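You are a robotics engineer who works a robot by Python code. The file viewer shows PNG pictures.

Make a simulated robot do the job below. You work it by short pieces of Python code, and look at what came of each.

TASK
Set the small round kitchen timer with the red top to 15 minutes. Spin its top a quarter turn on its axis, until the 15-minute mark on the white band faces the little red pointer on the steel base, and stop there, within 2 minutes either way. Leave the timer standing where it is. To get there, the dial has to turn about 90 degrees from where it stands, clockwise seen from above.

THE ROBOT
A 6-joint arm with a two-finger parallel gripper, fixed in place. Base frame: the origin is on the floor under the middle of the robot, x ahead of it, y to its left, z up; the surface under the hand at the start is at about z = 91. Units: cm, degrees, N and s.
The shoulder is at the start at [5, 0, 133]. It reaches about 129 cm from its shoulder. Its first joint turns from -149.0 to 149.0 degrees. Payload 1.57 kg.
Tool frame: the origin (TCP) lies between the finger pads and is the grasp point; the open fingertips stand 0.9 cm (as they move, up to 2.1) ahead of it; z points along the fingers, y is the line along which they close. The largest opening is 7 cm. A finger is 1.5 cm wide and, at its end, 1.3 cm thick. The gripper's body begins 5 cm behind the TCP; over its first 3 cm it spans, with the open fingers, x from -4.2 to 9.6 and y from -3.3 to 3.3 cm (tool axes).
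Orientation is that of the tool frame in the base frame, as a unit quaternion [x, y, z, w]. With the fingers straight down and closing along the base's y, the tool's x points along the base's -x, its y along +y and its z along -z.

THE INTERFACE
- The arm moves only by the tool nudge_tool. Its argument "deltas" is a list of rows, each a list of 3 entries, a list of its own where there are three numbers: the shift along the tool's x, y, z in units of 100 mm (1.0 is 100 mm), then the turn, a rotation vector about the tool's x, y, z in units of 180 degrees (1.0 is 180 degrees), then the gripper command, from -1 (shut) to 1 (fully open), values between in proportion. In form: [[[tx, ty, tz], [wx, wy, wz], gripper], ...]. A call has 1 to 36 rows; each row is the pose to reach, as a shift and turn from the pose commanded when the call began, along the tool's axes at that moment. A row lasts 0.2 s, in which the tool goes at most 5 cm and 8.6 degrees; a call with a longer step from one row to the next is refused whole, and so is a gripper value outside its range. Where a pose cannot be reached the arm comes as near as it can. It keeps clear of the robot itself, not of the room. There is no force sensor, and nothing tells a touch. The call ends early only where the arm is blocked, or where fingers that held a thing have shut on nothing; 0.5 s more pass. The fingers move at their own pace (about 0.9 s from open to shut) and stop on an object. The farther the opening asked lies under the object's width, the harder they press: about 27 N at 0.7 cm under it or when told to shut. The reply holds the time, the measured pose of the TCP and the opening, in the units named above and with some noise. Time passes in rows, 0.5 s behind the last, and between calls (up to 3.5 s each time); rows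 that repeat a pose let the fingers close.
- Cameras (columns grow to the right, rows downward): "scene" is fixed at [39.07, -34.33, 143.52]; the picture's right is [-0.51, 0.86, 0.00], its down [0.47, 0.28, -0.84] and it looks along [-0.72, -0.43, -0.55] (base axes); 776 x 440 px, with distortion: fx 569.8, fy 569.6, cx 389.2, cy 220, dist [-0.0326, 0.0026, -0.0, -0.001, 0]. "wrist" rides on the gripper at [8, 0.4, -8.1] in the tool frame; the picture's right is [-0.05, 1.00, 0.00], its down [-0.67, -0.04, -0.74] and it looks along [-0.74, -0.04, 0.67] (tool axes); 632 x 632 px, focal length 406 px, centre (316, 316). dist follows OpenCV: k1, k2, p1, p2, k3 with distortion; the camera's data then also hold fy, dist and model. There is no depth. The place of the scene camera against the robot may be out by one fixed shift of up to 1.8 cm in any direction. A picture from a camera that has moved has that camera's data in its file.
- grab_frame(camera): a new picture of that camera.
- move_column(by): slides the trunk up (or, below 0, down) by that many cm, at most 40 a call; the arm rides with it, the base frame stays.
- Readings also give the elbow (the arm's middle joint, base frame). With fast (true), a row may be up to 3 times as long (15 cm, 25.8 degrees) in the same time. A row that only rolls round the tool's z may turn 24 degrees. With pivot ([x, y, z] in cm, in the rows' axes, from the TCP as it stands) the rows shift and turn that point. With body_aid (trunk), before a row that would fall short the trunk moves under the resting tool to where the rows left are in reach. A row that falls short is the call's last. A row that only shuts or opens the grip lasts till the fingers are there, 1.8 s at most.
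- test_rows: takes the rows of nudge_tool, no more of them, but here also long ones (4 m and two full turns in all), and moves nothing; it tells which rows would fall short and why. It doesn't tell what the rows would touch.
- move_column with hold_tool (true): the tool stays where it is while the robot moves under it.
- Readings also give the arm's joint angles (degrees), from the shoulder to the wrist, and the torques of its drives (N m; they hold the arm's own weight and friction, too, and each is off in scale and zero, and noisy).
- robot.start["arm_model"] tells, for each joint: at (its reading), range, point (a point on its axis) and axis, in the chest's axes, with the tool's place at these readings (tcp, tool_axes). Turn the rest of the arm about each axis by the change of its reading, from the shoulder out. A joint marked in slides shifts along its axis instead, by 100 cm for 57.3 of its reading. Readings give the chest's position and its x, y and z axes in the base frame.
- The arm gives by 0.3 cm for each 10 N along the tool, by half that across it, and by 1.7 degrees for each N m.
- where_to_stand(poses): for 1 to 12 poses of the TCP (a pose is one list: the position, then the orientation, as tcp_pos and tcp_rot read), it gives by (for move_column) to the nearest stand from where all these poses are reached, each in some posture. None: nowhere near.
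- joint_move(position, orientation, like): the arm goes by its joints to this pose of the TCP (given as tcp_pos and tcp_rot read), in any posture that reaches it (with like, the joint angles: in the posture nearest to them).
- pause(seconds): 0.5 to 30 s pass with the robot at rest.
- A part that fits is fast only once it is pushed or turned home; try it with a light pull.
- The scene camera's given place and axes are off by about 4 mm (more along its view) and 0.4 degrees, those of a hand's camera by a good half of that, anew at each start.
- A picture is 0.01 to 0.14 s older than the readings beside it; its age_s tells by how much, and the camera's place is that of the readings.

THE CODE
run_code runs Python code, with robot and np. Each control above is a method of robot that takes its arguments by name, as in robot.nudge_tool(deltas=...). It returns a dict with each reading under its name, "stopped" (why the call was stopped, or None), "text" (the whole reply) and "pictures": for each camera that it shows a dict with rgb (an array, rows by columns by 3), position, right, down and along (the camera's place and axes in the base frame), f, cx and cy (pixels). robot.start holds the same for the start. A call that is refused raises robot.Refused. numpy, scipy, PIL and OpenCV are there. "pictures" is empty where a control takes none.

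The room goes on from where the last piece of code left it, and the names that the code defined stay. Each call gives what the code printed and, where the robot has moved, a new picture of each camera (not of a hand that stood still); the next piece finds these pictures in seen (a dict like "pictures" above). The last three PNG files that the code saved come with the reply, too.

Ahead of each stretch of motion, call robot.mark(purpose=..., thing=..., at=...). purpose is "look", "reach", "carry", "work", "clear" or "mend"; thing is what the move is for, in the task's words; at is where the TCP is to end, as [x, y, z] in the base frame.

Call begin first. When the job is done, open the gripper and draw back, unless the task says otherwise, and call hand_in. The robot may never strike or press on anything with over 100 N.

Request:
begin()

```text
The code runs in /workdir/runs/start0.
time: 0.0
tcp_pos: [-28.58, -61.53, 114.46]
tcp_rot: [0.001, 1.0, 0.0, 0.001]
width: 6.94
joint angles: [118.6, 0.0, 6.6, 6.1, 0.0, -90.0, -118.5]
joint torques: [-0.09, 0.12, 0.0, -0.18, -0.01, 0.02, -0.01]
elbow: [-23.48, -52.87, 132.91]
trunk travel left (down, up): [-82.5, 14.5]
chest position: [-0.1, -0.03, 133.11]
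chest axes: [[1.0, -0.0002, 0.0002], [0.0002, 1.0, 0.0], [-0.0002, 0.0, 1.0]]
at 0 s; pictures: scene, wrist
```

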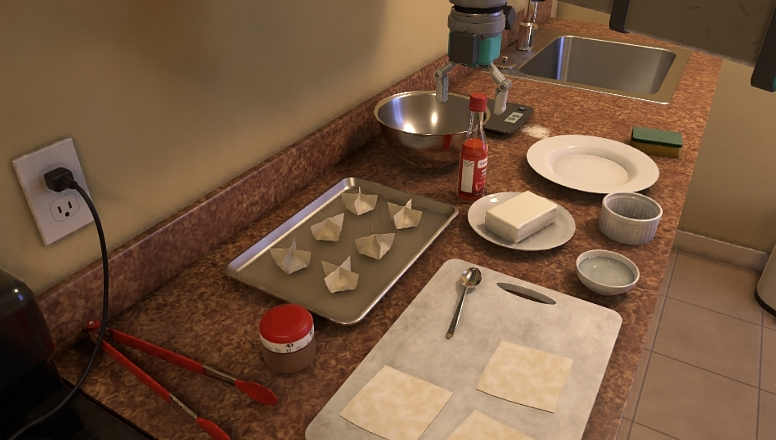

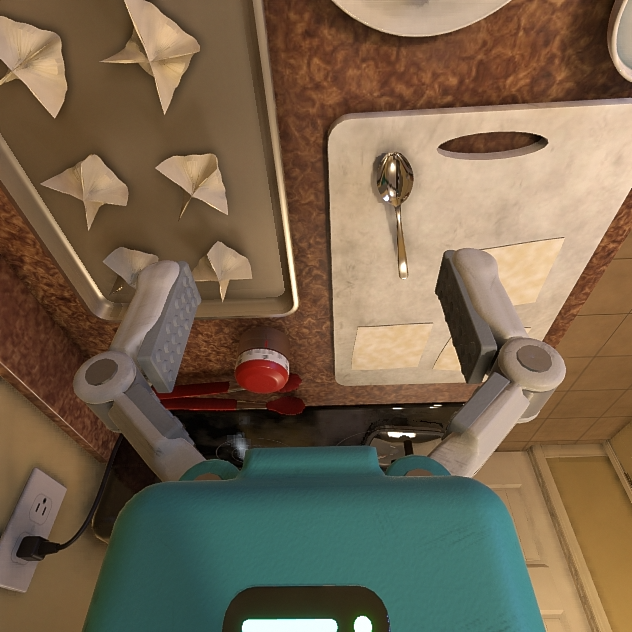

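```python
import cv2, json
from PIL import Image
s=robot.start
print({k:v for k,v in s.items() if k!='pictures'})
for c,p in s['pictures'].items():
    print(c,{k:v for k,v in p.items() if k!='rgb'})
def crop(p,box,scale,name):
    im=Image.fromarray(np.asarray(p['rgb']).astype(np.uint8)).crop(box)
    im=im.resize((im.width*scale,im.height*scale),Image.BICUBIC); im.save(name)
crop(s['pictures']['scene'],(240,290,340,390),9,'a.png')
crop(s['pictures']['wrist'],(215,310,315,410),9,'b.png')
```

```text
{'stopped': None, 'text': 'time: 0.0\ntcp_pos: [-28.58, -61.53, 114.46]\ntcp_rot: [0.001, 1.0, 0.0, 0.001]\nwidth: 6.94\njoint angles: [118.6, 0.0, 6.6, 6.1, 0.0, -90.0, -118.5]\njoint torques: [-0.09, 0.12, 0.0, -0.18, -0.01, 0.02, -0.01]\nelbow: [-23.48, -52.87, 132.91]\ntrunk travel left (down, up): [-82.5, 14.5]\nchest position: [-0.1, -0.03, 133.11]\nchest axes: [[1.0, -0.0002, 0.0002], [0.0002, 1.0, 0.0], [-0.0002, 0.0, 1.0]]', 'time': 0.0, 'tcp_pos': [-28.58, -61.53, 114.46], 'tcp_rot': [0.001, 1.0, 0.0, 0.001], 'width': 6.94, 'joint angles': [118.6, 0.0, 6.6, 6.1, 0.0, -90.0, -118.5], 'joint torques': [-0.09, 0.12, 0.0, -0.18, -0.01, 0.02, -0.01], 'elbow': [-23.48, -52.87, 132.91], 'trunk travel left (down, up)': [-82.5, 14.5], 'chest position': [-0.1, -0.03, 133.11], 'chest axes': [[1.0, -0.0002, 0.0002], [0.0002, 1.0, 0.0], [-0.0002, 0.0, 1.0]], 'arm_model': {'at': [118.55, 0.0, 6.6, 6.05, -0.01, -90.0, -118.5], 'range': [[-147.0, 147.0], [0.0, 0.0], [0.0, 18.0], [0.0, 18.0], [-164.0, 164.0], [-115.0, 115.0], [-172.0, 172.0]], 'point': [[5.02, 0.0, -10.99], [5.03, 0.01, 0.01], [-17.69, -41.74, 0.02], [-23.7, -52.78, 0.02], [-23.7, -52.78, 0.02], [-28.48, -61.56, 0.02], [-28.48, -61.56, -6.48]], 'axis': [[-0.0002, 0.0, -1.0], [0.0, 0.0, 0.0], [-0.478, -0.8784, 0.0001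], [-0.478, -0.8784, 0.0001], [-0.478, -0.8784, 0.0001], [-0.8784, 0.478, 0.0002], [-0.0003, 0.0, -1.0]], 'slides': [False, False, True, True, False, False, False], 'tcp': [-28.48, -61.56, -18.59], 'tool_axes': [[-1.0, 0.001, 0.0003], [0.001, 1.0, 0.0], [-0.0003, 0.0, -1.0]]}}
scene {'position': array([ 39.07, -34.33, 143.52]), 'right': array([-0.5089,  0.8608,  0.    ]), 'down': array([ 0.4704,  0.2781, -0.8375]), 'along': array([-0.721 , -0.4262, -0.5464]), 'f': 569.8, 'cx': 389.2, 'cy': 220.0, 'fy': 569.6, 'dist': array([-0.0326,  0.0026, -0.    , -0.001 ,  0.    ]), 'model': 'radial', 'age_s': 0.048}
wrist {'position': array([-36.6 , -61.21, 122.4 ]), 'right': array([ 5.350e-02,  9.985e-01, -6.000e-04]), 'down': array([ 0.6676, -0.0353,  0.7437]), 'along': array([ 0.7426, -0.0402, -0.6685]), 'f': 405.5, 'cx': 316.0, 'cy': 316.0, 'age_s': 0.04}
at 0 s; pictures: a.png, b.png
```

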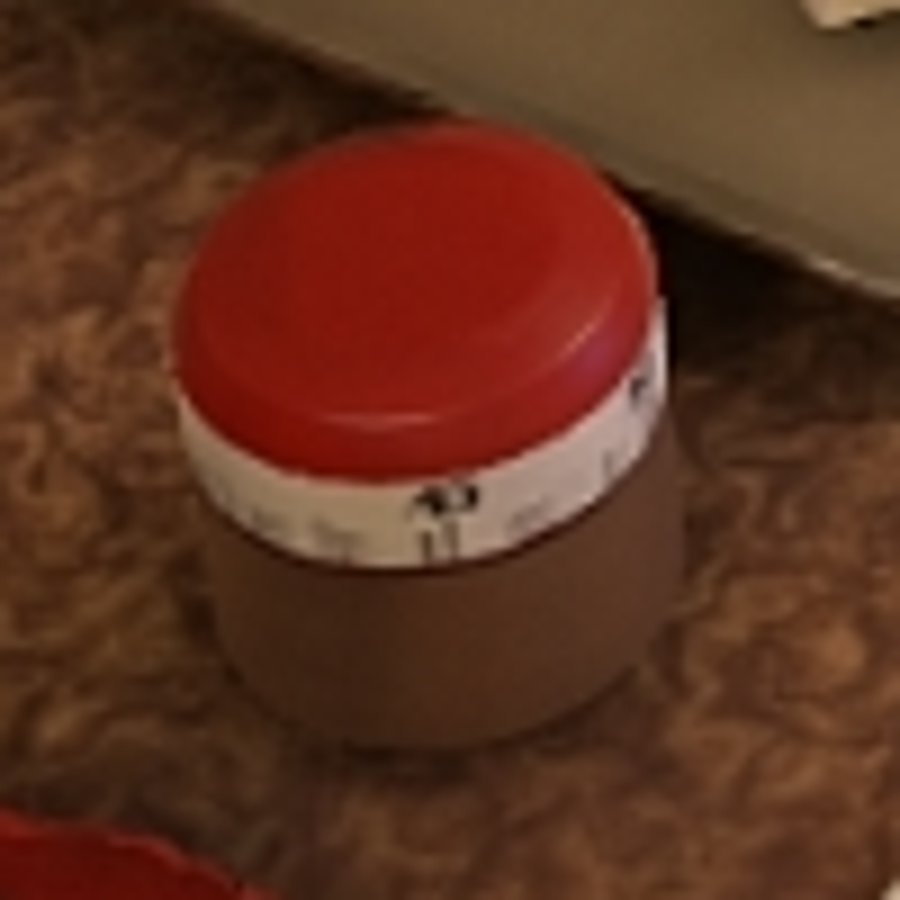

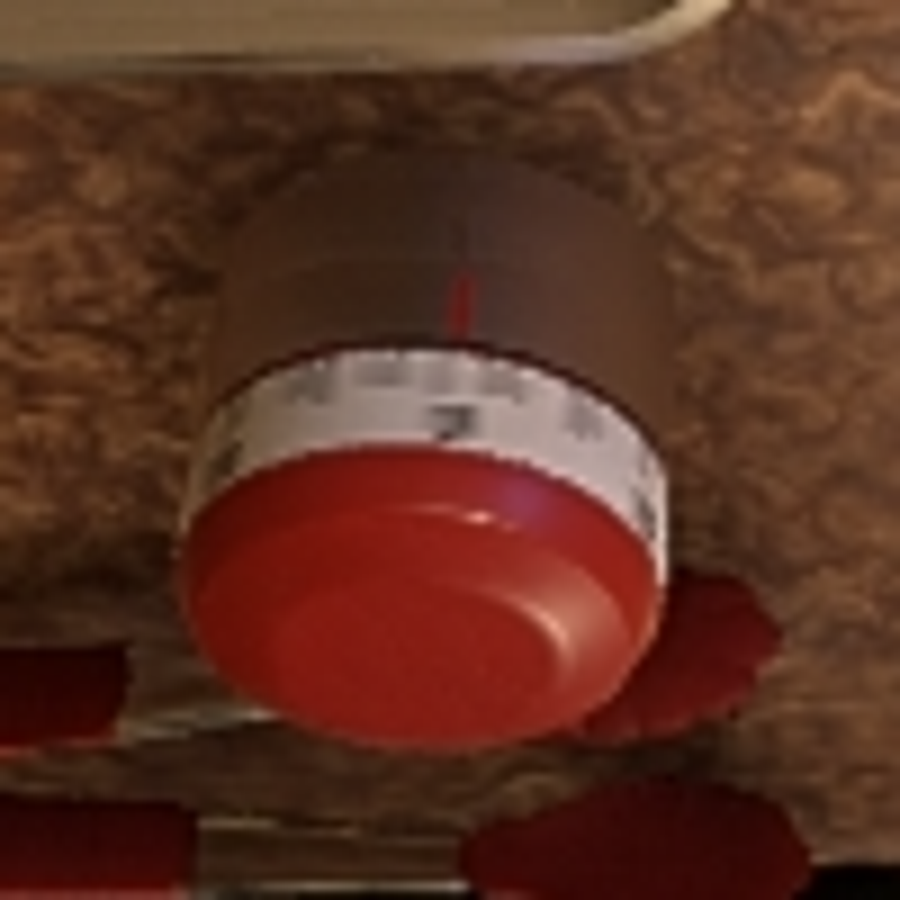

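```python
from scipy.spatial.transform import Rotation as R
from scipy.optimize import least_squares
def ray(p,u,v):
    x=(u-p['cx'])/p['f']; y=(v-p['cy'])/p.get('fy',p['f'])
    if 'dist' in p:
        K=np.array([[p['f'],0,p['cx']],[0,p['fy'],p['cy']],[0,0,1]])
        x,y=cv2.undistortPoints(np.array([[[u,v]]],float),K,np.array(p['dist']))[0,0]
    d=np.array(p['along'])+x*np.array(p['right'])+y*np.array(p['down'])
    return np.array(p['position']),d/np.linalg.norm(d)
def proj(p,P):
    P=np.atleast_2d(P)-np.array(p['position'])
    z=P@np.array(p['along']); x=P@np.array(p['right'])/z; y=P@np.array(p['down'])/z
    if 'dist' in p:
        k1,k2,p1,p2,k3=p['dist']; r2=x*x+y*y; k=1+k1*r2+k2*r2**2+k3*r2**3
        x,y=x*k+2*p1*x*y+p2*(r2+2*x*x), y*k+p1*(r2+2*y*y)+2*p2*x*y
    return np.c_[p['cx']+p['f']*x,p['cy']+p.get('fy',p['f'])*y]
def tri(rs):
    A=np.zeros((3,3));b=np.zeros(3)
    for o,d in rs:
        M=np.eye(3)-np.outer(d,d);A+=M;b+=M@o
    X=np.linalg.solve(A,b)
    return X,[np.linalg.norm(np.cross(X-o,d)) for o,d in rs]
def onz(p,u,v,z):
    o,d=ray(p,u,v);return o+d*(z-o[2])/d[2]
S0=s['pictures']['scene'];W0=s['pictures']['wrist']
print('top',tri([ray(S0,240+405/9,290+265/9),ray(W0,215+415/9,310+650/9)]))
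print('spoon end',tri([ray(S0,448.5,337.5),ray(W0,404,278)]))
print('wrapper',tri([ray(S0,386,366),ray(W0,358,327)]))
print('wrapper',tri([ray(S0,453,393),ray(W0,433,323)]))
print('wrapper',tri([ray(S0,340,415),ray(W0,352,370)]))
print('wrapper',tri([ray(S0,573,360),ray(W0,564,237)]))
for z in (91,):
    print(onz(W0,215+450/9,310+145/9,z), onz(S0,240+440/9,290+750/9,z))
crop(S0,(300,250,640,440),3,'a.png')
crop(W0,(320,100,632,400),3,'b.png')
```

```text
top (array([  2.62508633, -69.82947992,  97.15109478]), [np.float64(0.25575082836030055), np.float64(0.2557508283603108)])
spoon end (array([ -8.75613928, -54.00392342,  92.68984613]), [np.float64(0.03122949210434636), np.float64(0.031229492104334147)])
wrapper (array([ -1.06260978, -58.39894067,  92.3655775 ]), [np.float64(0.08002519361070451), np.float64(0.08002519361071359)])
wrapper (array([ -1.40618598, -49.9127937 ,  92.4106557 ]), [np.float64(0.011397148594170691), np.float64(0.011397148594144202)])
wrapper (array([  7.50014105, -59.01604677,  92.42237863]), [np.float64(0.12072827403563517), np.float64(0.12072827403561505)])
wrapper (array([-12.9203265 , -39.77667615,  92.49983284]), [np.float64(0.20199142888785118), np.float64(0.20199142888786092)])
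[ -0.24091241 -69.26254752  91.        ] [  4.79361223 -68.52740249  91.        ]
at 0 s; pictures: a.png, b.png
```

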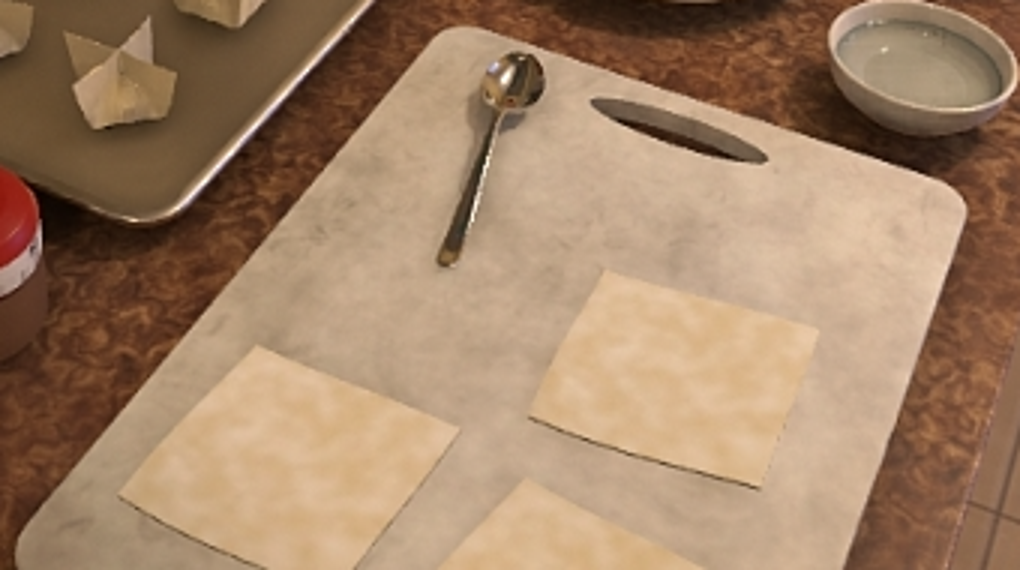

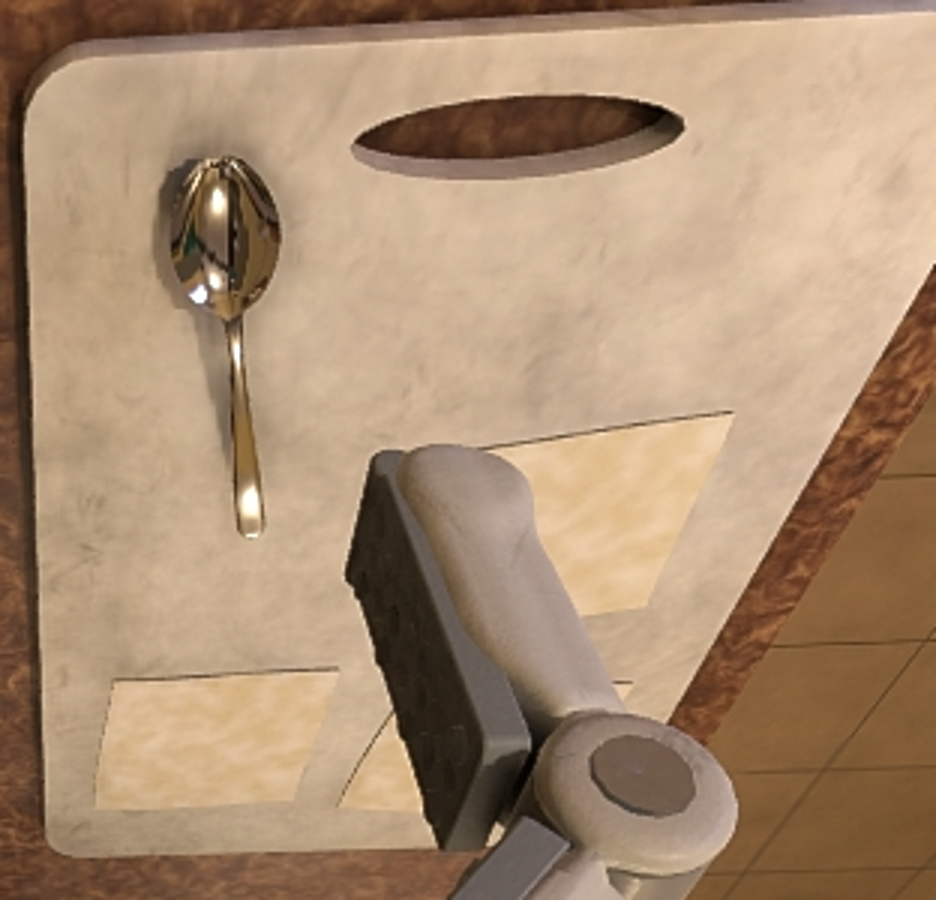

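```python
def circ(cx,cy,z,r,n=1440):
    a=np.linspace(0,2*np.pi,n,endpoint=False);return np.c_[cx+r*np.cos(a),cy+r*np.sin(a),np.full(n,z)]
def cd(p,pts,C):
    uv=proj(p,C);return np.array([np.min(np.linalg.norm(uv-q,axis=1)) for q in pts])
sc=lambda L:np.array(L)/9+[240,290]
wc=lambda L:np.array(L)/9+[215,310]
obsS=dict(up=sc([(185,395),(230,442),(300,474),(380,483),(470,472),(550,437),(620,380),(652,320)]),
 lo=sc([(200,485),(260,540),(330,564),(400,568),(480,555),(560,520),(630,462),(660,410)]),
 bot=sc([(230,670),(300,722),(400,748),(500,737),(600,685),(665,620)]))
obsW=dict(up=wc([(200,520),(260,475),(340,449),(420,443),(500,455),(580,490),(640,545)]),
 lo=wc([(215,415),(280,368),(350,349),(430,346),(510,358),(590,392),(650,450)]),
 bot=wc([(250,220),(310,175),(400,148),(500,150),(590,180),(650,235)]))
def res(x):
    cx,cy,zu,zl,zb,r,rb=x[:7]; S=dict(S0);S['position']=S0['position']+x[7:10]
    o=[]
    for p,ob in((S,obsS),(W0,obsW)):
        o+=[cd(p,ob['up'],circ(cx,cy,zu,r)),cd(p,ob['lo'],circ(cx,cy,zl,r)),0.5*cd(p,ob['bot'],circ(cx,cy,zb,rb))]
    o+=[x[7:10]*0.3,[(zb-91)*0.5]]
    return np.concatenate(o)
f=least_squares(res,[2.5,-69.7,96,94.8,91,3,3.1,0,0,0],diff_step=None,x_scale=1,jac='3-point');print(f.x.round(2),np.abs(f.fun).mean())
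cx,cy=f.x[:2]
def oncyl(p,u,v,cx,cy,r):
    o,d=ray(p,u,v);q=o[:2]-[cx,cy];a=d[:2]@d[:2];b=2*q@d[:2];c=q@q-r*r
    t=(-b-np.sqrt(b*b-4*a*c))/2/a;P=o+t*d;return np.degrees(np.arctan2(P[1]-cy,P[0]-cx))%360,P[2]
print('pointer',oncyl(W0,*wc([(460,325)])[0],cx,cy,f.x[6]),'zero',oncyl(W0,*wc([(452,422)])[0],cx,cy,f.x[5]))
print('scene num',oncyl(S0,*sc([(445,500)])[0],cx,cy,f.x[5]))
```

```text
[ 3.120e+00 -6.974e+01  9.566e+01  9.412e+01  9.082e+01  3.100e+00
  3.110e+00  5.000e-02 -1.200e-01 -1.370e+00] 0.16596684273910925
pointer (np.float64(165.308307376859), np.float64(93.74748802150584)) zero (np.float64(164.81004547736643), np.float64(95.26667693843541))
scene num (np.float64(48.0808424126367), np.float64(96.57360957321825))
at 0 s; pictures: none, as the robot has not moved
```

```python
print('plug',tri([ray(S0,60,179),ray(W0,32,549)]))
print('plug tail',tri([ray(S0,76,185),ray(W0,58,548)]))
print('backsplash foot',onz(S0,150,292,91),onz(S0,250,222,91),onz(W0,120,432,91))
R0=R.from_quat([0,1,0,0])
def ori(yaw): return R.from_euler('z',yaw,degrees=True)*R0
cmdP=np.array(s['tcp_pos']);cmdR=R.from_quat(s['tcp_rot'])
def rows(poses):
    out=[]
    for P,Q,g in poses:
        out.append([(cmdR.inv().apply(np.array(P)-cmdP)/10).tolist(),((cmdR.inv()*Q).as_rotvec()/np.pi).tolist(),float(g)])
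    return out
def go(poses,**k):
    global cmdP,cmdR
    r=robot.nudge_tool(deltas=rows(poses),**k)
    cmdP=np.array(poses[-1][0],float);cmdR=poses[-1][1]
    print(r['text']);return r
def ease(n): 
    t=np.arange(1,n+1)/n;return t*t*(3-2*t)
H=np.array([2.9,-69.7,102.0])
Cc=np.array([0.0,-69.2,113.0])
path=[((1-t)**2*cmdP+2*t*(1-t)*Cc+t*t*H,ori(55*t),1) for t in ease(18)]
print(robot.test_rows(deltas=rows(path+[([2.9,-69.7,96],ori(55),1),([2.9,-69.7,96],ori(10),1),([2.9,-69.7,96],ori(-40),1)]))['text'])
print(max(np.linalg.norm(path[i+1][0]-path[i][0]) for i in range(17)))
```

```text
plug (array([ 10.15155034, -94.04991357, 112.45197742]), [np.float64(0.44161376398526503), np.float64(0.4416137639852879)])
plug tail (array([ 10.07379221, -91.21683776, 112.42878355]), [np.float64(0.47110492957387373), np.float64(0.4711049295738752)])
backsplash foot [  3.14756269 -94.9889538   91.        ] [-17.80272374 -95.11231984  91.        ] [ 25.97898094 -97.95049216  91.        ]
would fall short: row 3, 4, 5, 6, 7, 8, 9, 10, 11, 12, 13, 14, 15, 16, 17, 18, 19, 20, 21 (row 3: the arm can't take that pose from this posture; short by 1.2 cm and 1.0 degrees; no clear posture reaches the last pose from here; with body_aid the robot looks for a place from which the rows are in reach)
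3.3919744112665935
at 0 s; pictures: scene, wrist
```

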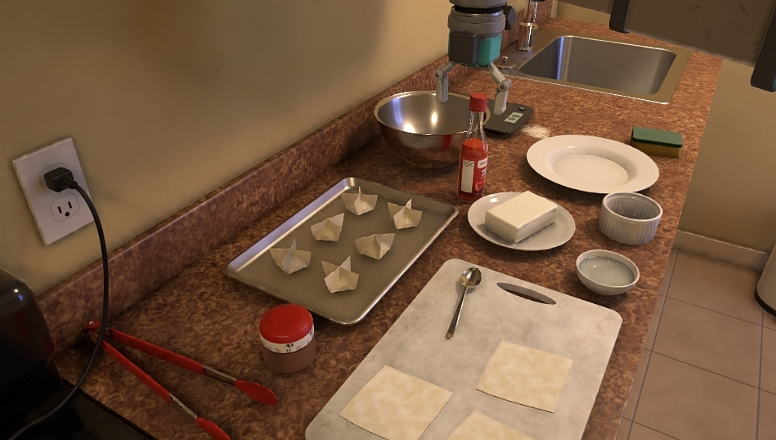

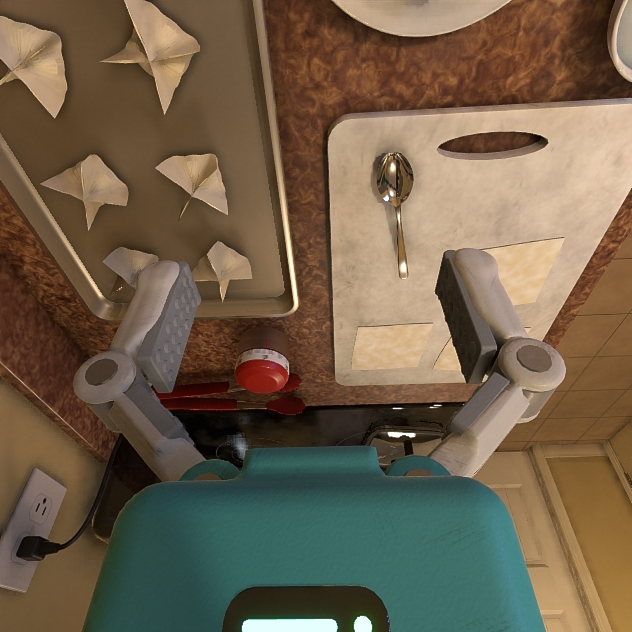

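```python
H=np.array([2.9,-69.7,cmdP[2]])
path=[((1-t)*cmdP+t*H,ori(55*t),1) for t in ease(16)]
print(robot.test_rows(deltas=rows(path+[(H,ori(10),1),(H,ori(-40),1)]))['text'])
print(robot.test_rows(deltas=rows(path+[(H-[0,0,0.5],ori(55),1),(H-[0,0,2],ori(55),1)]))['text'])
print(robot.where_to_stand(poses=[[2.9,-69.7,96]+ori(a).as_quat().tolist() for a in (55,10,-35)])['text'])
```

```text
every row is in reach
would fall short: row 17, 18 (row 17: the arm can't take that pose from this posture; short by 0.4 cm and 0.0 degrees; no clear posture reaches the last pose from here; with body_aid the robot looks for a place from which the rows are in reach)
by: None
at 0 s; pictures: scene, wrist
```

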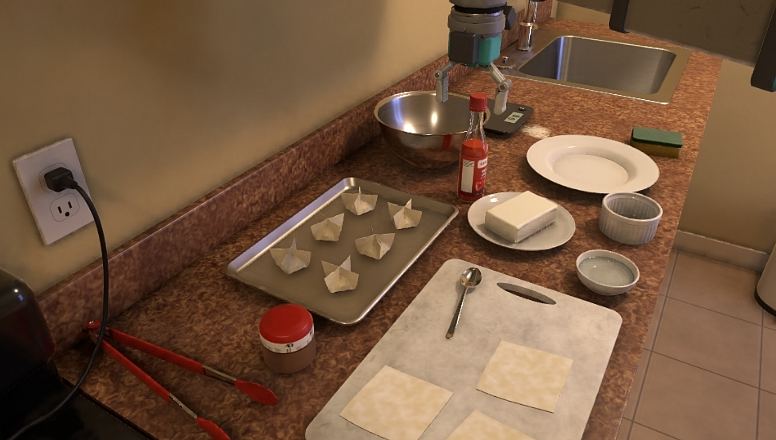

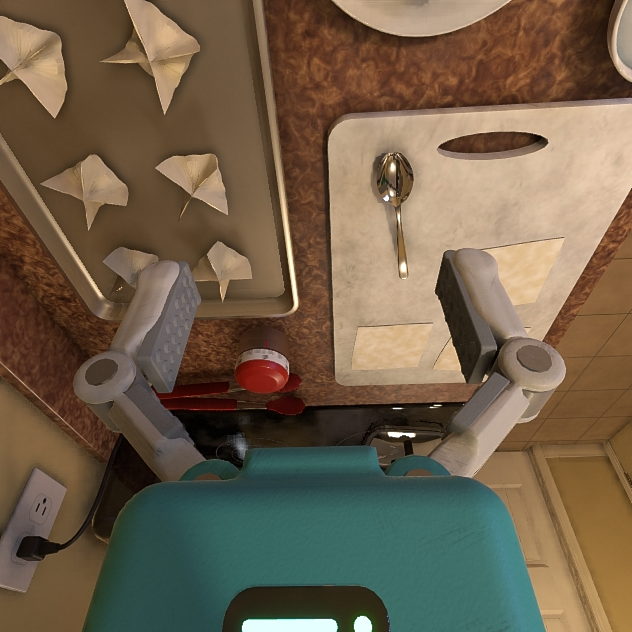

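```python
robot.mark(purpose="reach",thing="kitchen timer's red top",at=[2.9,-69.7,96.0])
r=go(path)
W1=robot.grab_frame(camera='wrist')['pictures']['wrist'];S1=robot.grab_frame(camera='scene')['pictures']['scene']
print({k:v for k,v in W1.items() if k!='rgb'})
uv=proj(W1,[2.9,-69.7,95])[0].astype(int);print(uv)
box1=(uv[0]-75,max(uv[1]-75,0),uv[0]+75,max(uv[1]-75,0)+150);print(box1)
crop(W1,box1,6,'a.png')
```

```text
time: 2.7
tcp_pos: [-5.48, -67.67, 114.35]
tcp_rot: [-0.348, 0.937, 0.003, 0.0]
width: 6.94
joint angles: [98.8, 0.0, 6.1, 5.6, -0.1, -90.2, -139.6]
joint torques: [0.54, 0.09, -0.12, 0.02, 0.1, -0.1, -0.06]
elbow: [-4.22, -57.85, 132.92]
out of reach, approached as far as the arm can: row 11 (row 11: the arm can't take that pose from this posture; short by 0.9 cm and 2.0 degrees)
joints allow a turn about the tool's z of: [310.0, -30.0]
trunk travel left (down, up): [-82.5, 14.5]
chest position: [-0.11, -0.03, 133.11]
chest axes: [[1.0, -0.0001, 0.0002], [0.0001, 1.0, 0.0001], [-0.0002, -0.0001, 1.0]]
{'position': array([-12.01, -72.66, 122.32]), 'right': array([-0.6114,  0.7914,  0.0039]), 'down': array([0.5288, 0.4049, 0.7459]), 'along': array([ 0.5887,  0.4582, -0.6661]), 'f': 405.5, 'cx': 316.0, 'cy': 316.0, 'age_s': 0.034}
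[217 154]
(np.int64(142), np.int64(79), np.int64(292), np.int64(229))
at 3 s; pictures: scene, wrist, a.png
```

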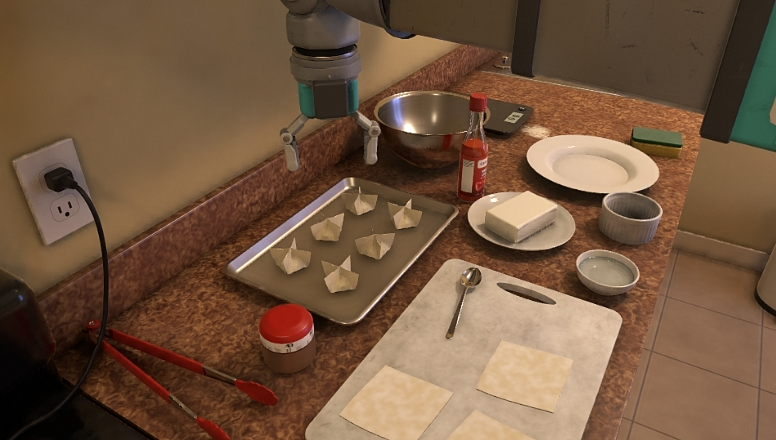

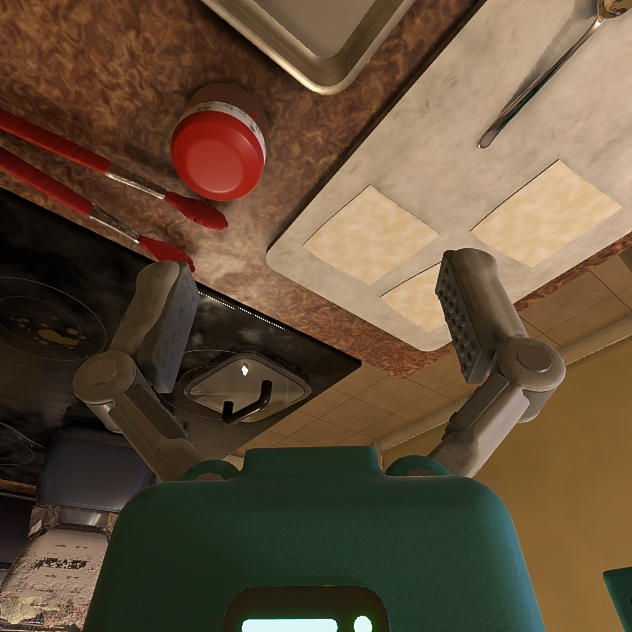

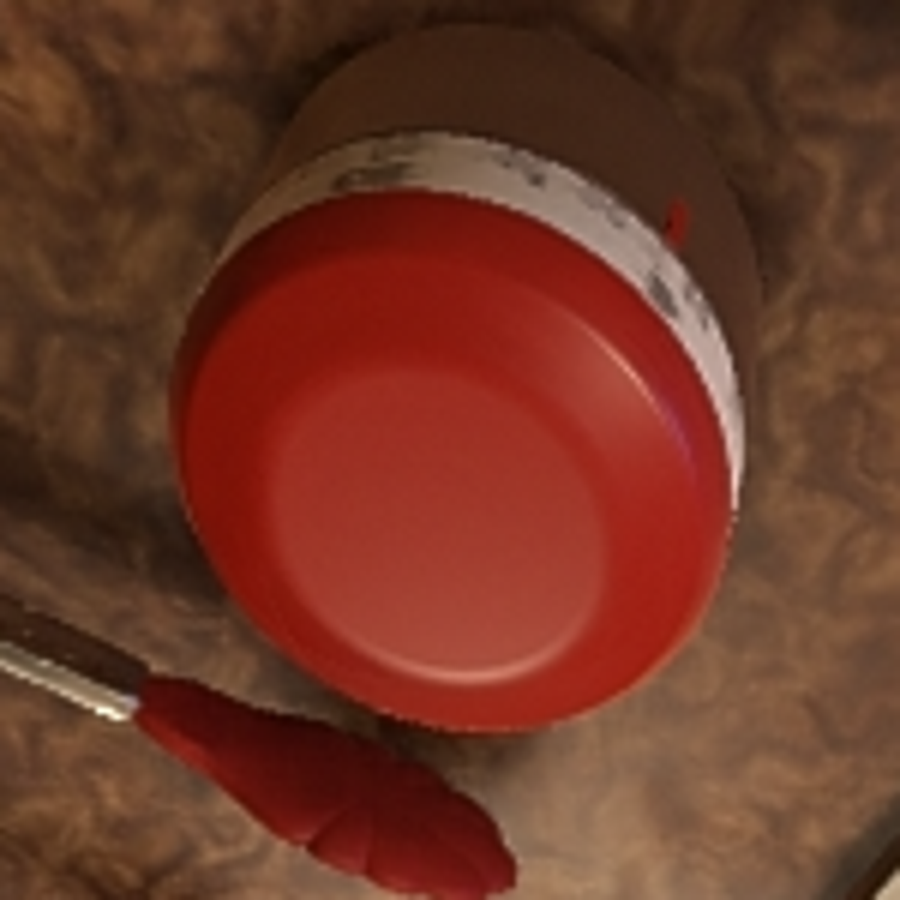

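```python
print(path[10][0],55*ease(16)[10])
w1=lambda L:np.array(L)/6+[142,79]
obsW1=dict(up=w1([(215,270),(260,230),(330,199),(400,190),(470,197),(540,222),(610,268),(670,332),(710,400),(730,470)]),
 lo=w1([(250,205),(310,162),(370,138),(440,131),(510,143),(580,173),(640,222),(700,297),(735,380)]),
 bot=w1([(320,85),(380,42),(460,22),(540,32),(610,65),(690,137),(745,225)]))
def res(x):
    cx,cy,zu,zl,zb,r,rb=x[:7]; S=dict(S0);S['position']=S0['position']+x[7:10]
    o=[]
    for p,ob in((S,obsS),(W0,obsW),(W1,obsW1)):
        o+=[cd(p,ob['up'],circ(cx,cy,zu,r,4000)),cd(p,ob['lo'],circ(cx,cy,zl,r,4000)),0.5*cd(p,ob['bot'],circ(cx,cy,zb,rb,4000))]
    o+=[x[7:10]*0.3,[(zb-91)*0.5]]
    return np.concatenate(o)
np.set_printoptions(suppress=True)
f=least_squares(res,[2.9,-69.7,96,94.5,91,3,3.1,0,0,0],jac='3-point');print(f.x.round(2),np.abs(f.fun).mean())
cx,cy=f.x[:2]
print('pointer',oncyl(W1,*w1([(676,235)])[0],cx,cy,f.x[6]),'zero',oncyl(W1,*w1([(662,295)])[0],cx,cy,f.x[5]),'ten',oncyl(W1,*w1([(372,177)])[0],cx,cy,f.x[5]))
print('top',tri([ray(W1,*w1([(438,525)])[0]),ray(W0,215+418/9,310+655/9)]))
cmdP=np.array(r['tcp_pos']);cmdR=R.from_quat(r['tcp_rot'])
yaw=(cmdR*R0.inv()).as_euler('zyx',degrees=True);print(yaw)
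H=np.array([cx,cy,114.46])
path=[((1-t)*cmdP+t*H,ori(yaw[0]+(50-yaw[0])*t),1) for t in ease(7)]
print(robot.test_rows(deltas=rows(path))['text'])
```

```text
[ -4.40126953 -67.80510254 114.46      ] 42.24365234375
[  2.59 -69.67  96.07  94.54  91.22   3.11   3.08  -0.53  -0.09  -1.04] 0.17716573039063357
pointer (np.float64(163.2415817635534), np.float64(93.94869258920362)) zero (np.float64(163.74767576723798), np.float64(95.59988692024086)) ten (np.float64(224.2041134246335), np.float64(95.68772189591917))
top (array([  2.68072042, -69.62414871,  97.01027463]), [np.float64(0.03589998396308854), np.float64(0.03589998396307263)])
[40.74946292  0.1197436   0.32241525]
would fall short: row 7 (row 7: the arm can't take that pose from this posture; short by 0.6 cm and 1.0 degrees; no clear posture reaches the last pose from here; with body_aid the robot looks for a place from which the rows are in reach)
at 3 s; pictures: scene, wrist
```

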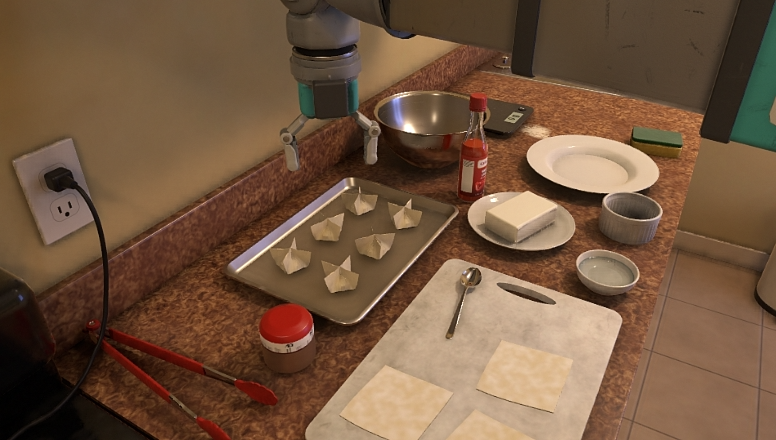

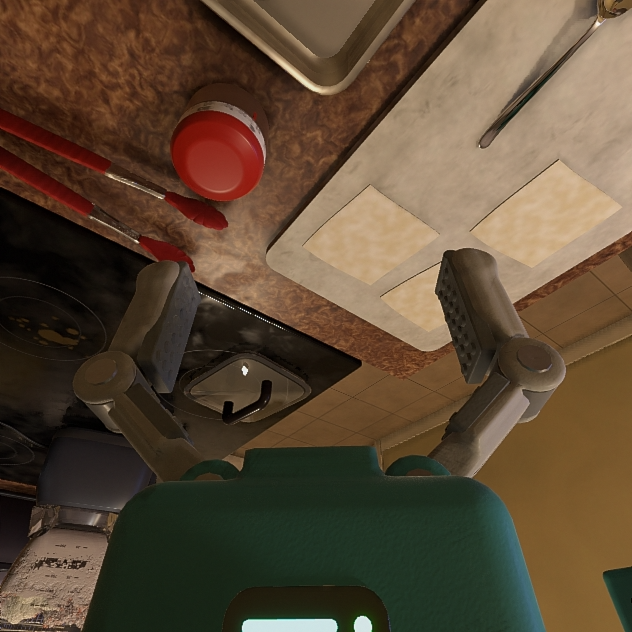

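```python
cx,cy=2.63,-69.65
for name,Q in (('meas',R.from_quat(r['tcp_rot'])),('level',ori(yaw[0]))):
    cmdR=Q
    for dz in (-0.3,-0.2,-0.1,-0.05,0,0.05,0.1,0.2):
        H=np.array([cx,cy,cmdP[2]+dz])
        path=[((1-t)*cmdP+t*H,ori(yaw[0]+(50-yaw[0])*t),1) for t in ease(7)]
        print(name,dz,robot.test_rows(deltas=rows(path+path[-1:]*3))['text'][:140])
g=robot.grab_frame(camera='wrist');print({k:v for k,v in g.items() if k!='pictures'})
```

```text
meas -0.3 every row is in reach
meas -0.2 every row is in reach
meas -0.1 every row is in reach
meas -0.05 every row is in reach
meas 0 every row is in reach
meas 0.05 every row is in reach
meas 0.1 every row is in reach
meas 0.2 would fall short: row 4, 6, 7, 8, 9, 10 (row 4: the arm can't take that pose from this posture; short by 0.9 cm and 1.0 degrees; no clear po
level -0.3 every row is in reach
level -0.2 every row is in reach
level -0.1 every row is in reach
level -0.05 every row is in reach
level 0 every row is in reach
level 0.05 every row is in reach
level 0.1 every row is in reach
level 0.2 would fall short: row 4, 6, 7, 8, 9, 10 (row 4: the arm can't take that pose from this posture; short by 0.9 cm and 1.0 degrees; no clear po
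{'stopped': None, 'text': 'taken', 'taken': ''}
at 3 s; pictures: scene, wrist
```

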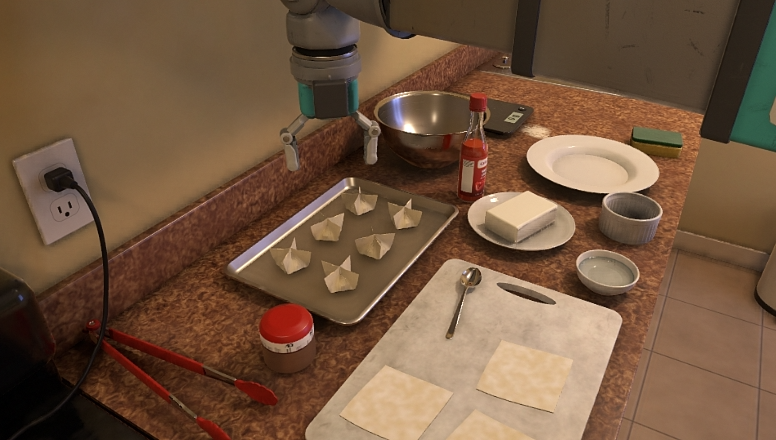

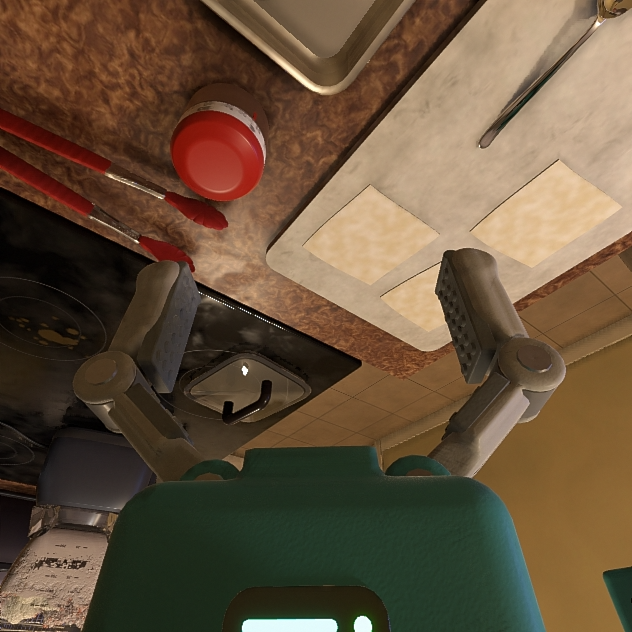

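```python
cmdR=R.from_quat(r['tcp_rot'])
H=np.array([cx,cy,cmdP[2]-0.06])
path=[((1-t)*cmdP+t*H,ori(yaw[0]+(52-yaw[0])*t),1) for t in ease(6)]
tt=robot.test_rows(deltas=rows(path))['text'];print(tt)
assert tt.startswith('every')
robot.mark(purpose="reach",thing="kitchen timer's red top",at=[cx,cy,96.2])
r=go(path)
if np.linalg.norm(np.array(r['tcp_pos'][:2])-[cx,cy])<1.0:
    r=robot.move_column(by=100.0-r['tcp_pos'][2]);print(r['text'])
W2=robot.grab_frame(camera='wrist')['pictures']['wrist'];S2=robot.grab_frame(camera='scene')['pictures']['scene']
print({k:v for k,v in W2.items() if k!='rgb'})
crop(W2,(170,40,470,340),3,'a.png')
crop(S2,(210,220,370,380),6,'b.png')
```

```text
every row is in reach
time: 4.3
tcp_pos: [2.83, -69.76, 114.32]
tcp_rot: [-0.437, 0.9, 0.0, -0.003]
width: 6.94
joint angles: [91.7, 0.0, 6.5, 6.0, -0.3, -89.7, -143.4]
joint torques: [0.79, 0.11, 0.06, -0.3, 0.02, 0.09, -0.08]
elbow: [3.07, -59.6, 133.21]
joints allow a turn about the tool's z of: [310.0, -20.0]
trunk travel left (down, up): [-82.5, 14.5]
chest position: [-0.08, -0.02, 133.11]
chest axes: [[1.0, -0.0001, 0.0], [0.0001, 1.0, 0.0], [0.0, 0.0, 1.0]]
time: 6.2
tcp_pos: [2.82, -69.72, 99.97]
tcp_rot: [-0.436, 0.9, -0.001, -0.003]
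width: 6.94
joint angles: [91.7, 0.0, 6.5, 6.0, -0.3, -89.7, -143.5]
joint torques: [-0.58, 0.1, 0.16, 0.39, -0.09, 0.04, 0.01]
elbow: [2.94, -59.49, 118.36]
trunk travel left (down, up): [-68.2, 28.8]
chest position: [-0.04, -0.01, 118.56]
chest axes: [[1.0, -0.0001, 0.0001], [0.0001, 1.0, 0.0001], [-0.0001, -0.0001, 1.0]]
{'position': array([ -2.58, -75.88, 108.03]), 'right': array([-0.7514,  0.6598,  0.0005]), 'down': array([0.4436, 0.5047, 0.7407]), 'along': array([ 0.4885,  0.5567, -0.6719]), 'f': 405.5, 'cx': 316.0, 'cy': 316.0, 'age_s': 0.044}
at 6 s; pictures: scene, wrist, a.png, b.png
```

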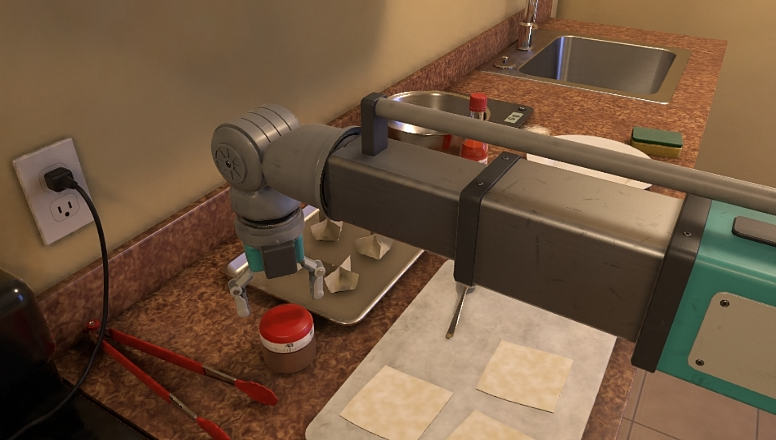

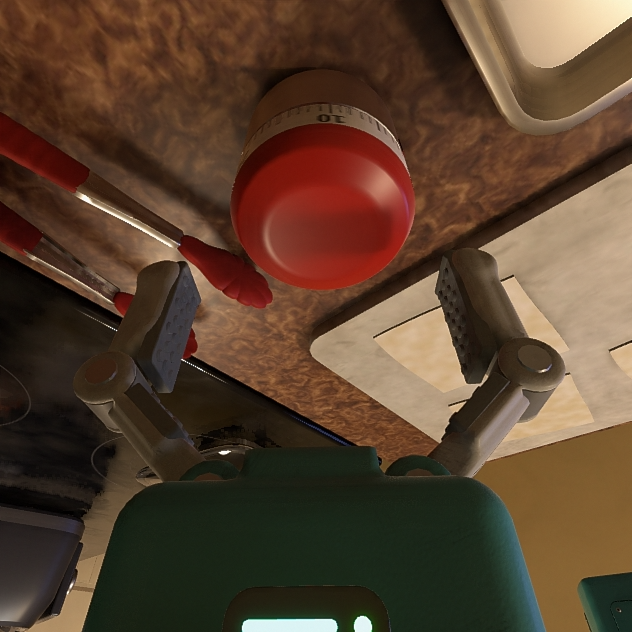

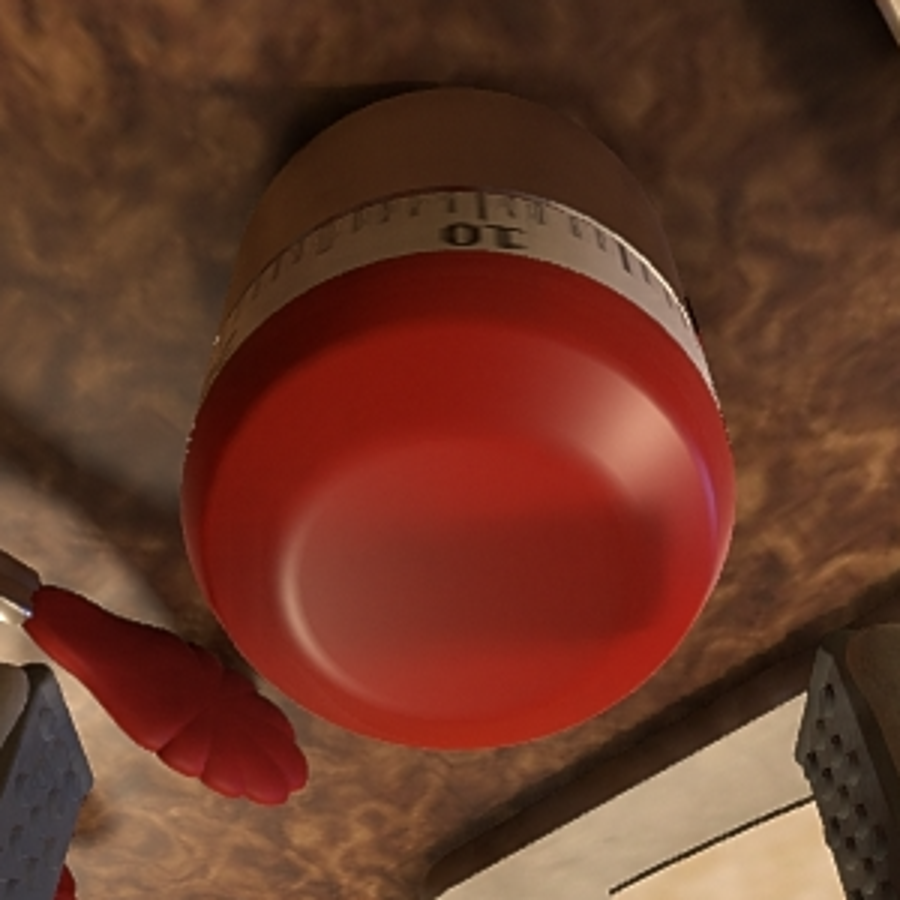

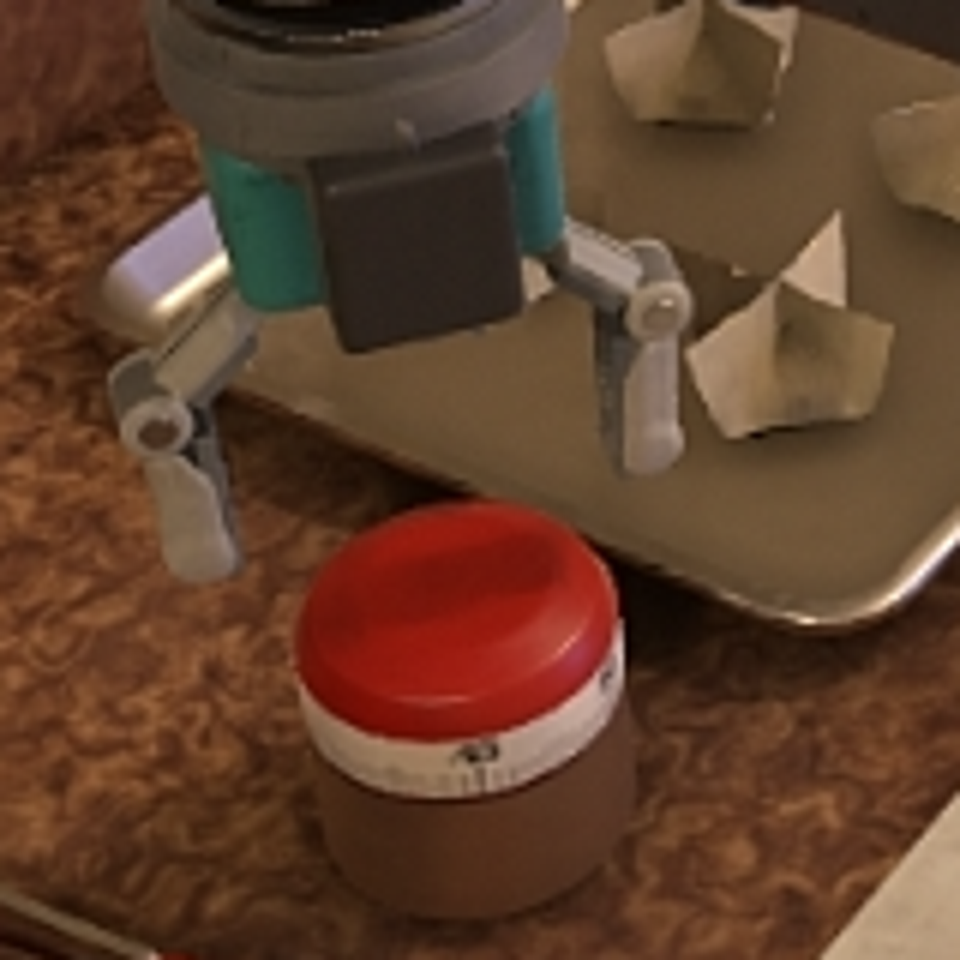

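```python
w2=lambda L:np.array(L)/3+[170,40]
obsW2=dict(up=w2([(215,380),(260,326),(320,283),(390,258),(460,250),(530,257),(600,283),(660,328),(705,385)]),
 lo=w2([(240,300),(290,248),(350,213),(420,195),(480,192),(540,202),(600,232),(660,288)]),
 bot=w2([(280,175),(330,128),(400,96),(460,88),(520,98),(580,126),(630,172)]))
def res(x):
    cx,cy,zu,zl,zb,r_,rb=x[:7]; S=dict(S0);S['position']=S0['position']+x[7:10]
    o=[]
    for p,ob in((S,obsS),(W0,obsW),(W1,obsW1),(W2,obsW2)):
        o+=[cd(p,ob['up'],circ(cx,cy,zu,r_,6000)),cd(p,ob['lo'],circ(cx,cy,zl,r_,6000)),0.5*cd(p,ob['bot'],circ(cx,cy,zb,rb,6000))]
    o+=[x[7:10]*0.3,[(zb-91)*0.5]]
    return np.concatenate(o)
f=least_squares(res,f.x,jac='3-point');print(f.x.round(2),np.abs(f.fun).mean())
print('ten tick',oncyl(W2,*w2([(482,207)])[0],*f.x[:2],f.x[5]),'five',oncyl(W2,*w2([(626,262)])[0],*f.x[:2],f.x[5]))
print('top',tri([ray(W1,*w1([(438,525)])[0]),ray(W0,215+418/9,310+655/9),ray(W2,*w2([(462,572)])[0])]))
P=np.array(r['tcp_pos']);Q=R.from_quat(r['tcp_rot'])
im=np.ascontiguousarray(cv2.resize(np.asarray(W2['rgb']).astype(np.uint8),None,fx=2,fy=2,interpolation=cv2.INTER_CUBIC))
for sy in(-1,1):
    for sx in(-1,1):
        uv=proj(W2,P+Q.apply([sx*.75,sy*3.47,0.9]))[0];print(sx,sy,uv);cv2.circle(im,tuple((uv*2).astype(int).tolist()),3,(0,255,0),-1)
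for z,rr in((f.x[2],f.x[5]),(f.x[3],f.x[5]),(f.x[4],f.x[6])):
    for uv in proj(W2,circ(*f.x[:2],z,rr,90)):cv2.circle(im,tuple((uv*2).astype(int).tolist()),1,(0,255,255),-1)
Image.fromarray(im[80:880,200:1100]).save('a.png')
print('timer in tool',Q.inv().apply(np.r_[f.x[:2],96]-P))
```

```text
[  2.57 -69.68  96.03  94.55  91.24   3.11   3.08  -0.68  -0.25  -1.26] 0.23216833826352232
ten tick (np.float64(224.24701545789628), np.float64(94.93393376457284)) five (np.float64(193.74383921417186), np.float64(94.94254812889181))
top (array([  2.58838902, -69.64148362,  97.0281859 ]), [np.float64(0.05626931600500828), np.float64(0.08270287824977916), np.float64(0.11376647200299717)])
-1 -1 [207.34129934 299.6211423 ]
1 -1 [194.23041443 263.2930118 ]
-1 1 [429.70815338 291.46867461]
1 1 [438.06929205 253.48279865]
timer in tool [0.09925314 0.21103121 3.97087404]
at 6 s; pictures: a.png
```

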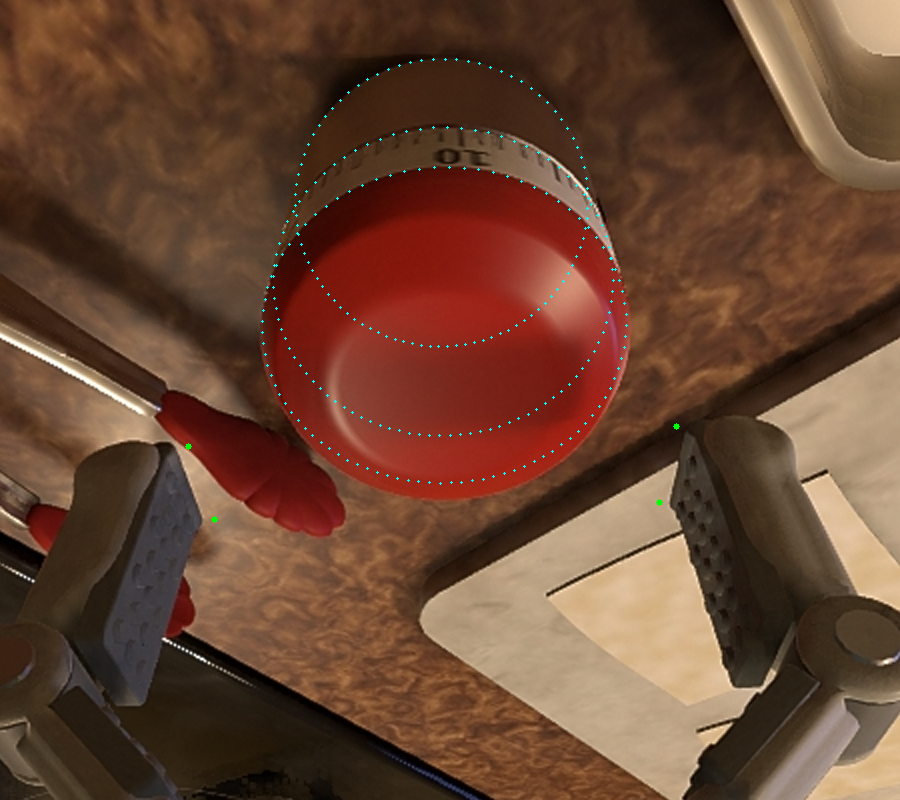

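```python
cx,cy=2.58,-69.67
cmdP=np.array([2.825,-69.74,99.97]);cmdR=R.from_quat([-0.4365,0.9,-0.0005,-0.003])
path=[([cx,cy,99.97],ori(52),1)]
tt=robot.test_rows(deltas=rows(path))['text'];print(tt)
assert tt.startswith('every')
robot.mark(purpose="reach",thing="kitchen timer's red top",at=[cx,cy,96.15])
r=go(path)
if np.linalg.norm(np.array(r['tcp_pos'][:2])-[cx,cy])<0.2:
    r=robot.move_column(by=96.15-(r['tcp_pos'][2]+99.97)/2);print(r['text'])
W3=robot.grab_frame(camera='wrist')['pictures']['wrist'];S3=robot.grab_frame(camera='scene')['pictures']['scene']
crop(W3,(120,100,520,440),3,'a.png')
crop(S3,(210,230,370,390),6,'b.png')
```

```text
every row is in reach
time: 6.7
tcp_pos: [2.45, -69.66, 100.1]
tcp_rot: [-0.441, 0.898, 0.0, 0.002]
width: 6.94
joint angles: [92.1, 0.0, 6.5, 6.0, 0.2, -90.0, -144.4]
joint torques: [-0.26, 0.11, 0.08, -0.22, 0.1, 0.02, -0.05]
elbow: [2.77, -59.55, 118.86]
joints allow a turn about the tool's z of: [310.0, -20.0]
trunk travel left (down, up): [-68.2, 28.8]
chest position: [0.05, 0.01, 118.77]
chest axes: [[1.0, -0.0001, 0.0002], [0.0001, 1.0, 0.0], [-0.0002, 0.0, 1.0]]
time: 7.8
tcp_pos: [2.41, -69.68, 96.23]
tcp_rot: [-0.441, 0.898, 0.0, 0.002]
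width: 6.94
joint angles: [92.1, 0.0, 6.5, 6.0, 0.2, -90.0, -144.3]
joint torques: [0.21, 0.09, 0.13, 0.23, 0.01, 0.05, -0.01]
elbow: [2.8, -59.77, 114.84]
trunk travel left (down, up): [-64.3, 32.7]
chest position: [0.03, 0.09, 114.79]
chest axes: [[1.0, -0.0001, 0.0001], [0.0001, 1.0, 0.0], [-0.0001, 0.0, 1.0]]
at 8 s; pictures: scene, wrist, a.png, b.png
```

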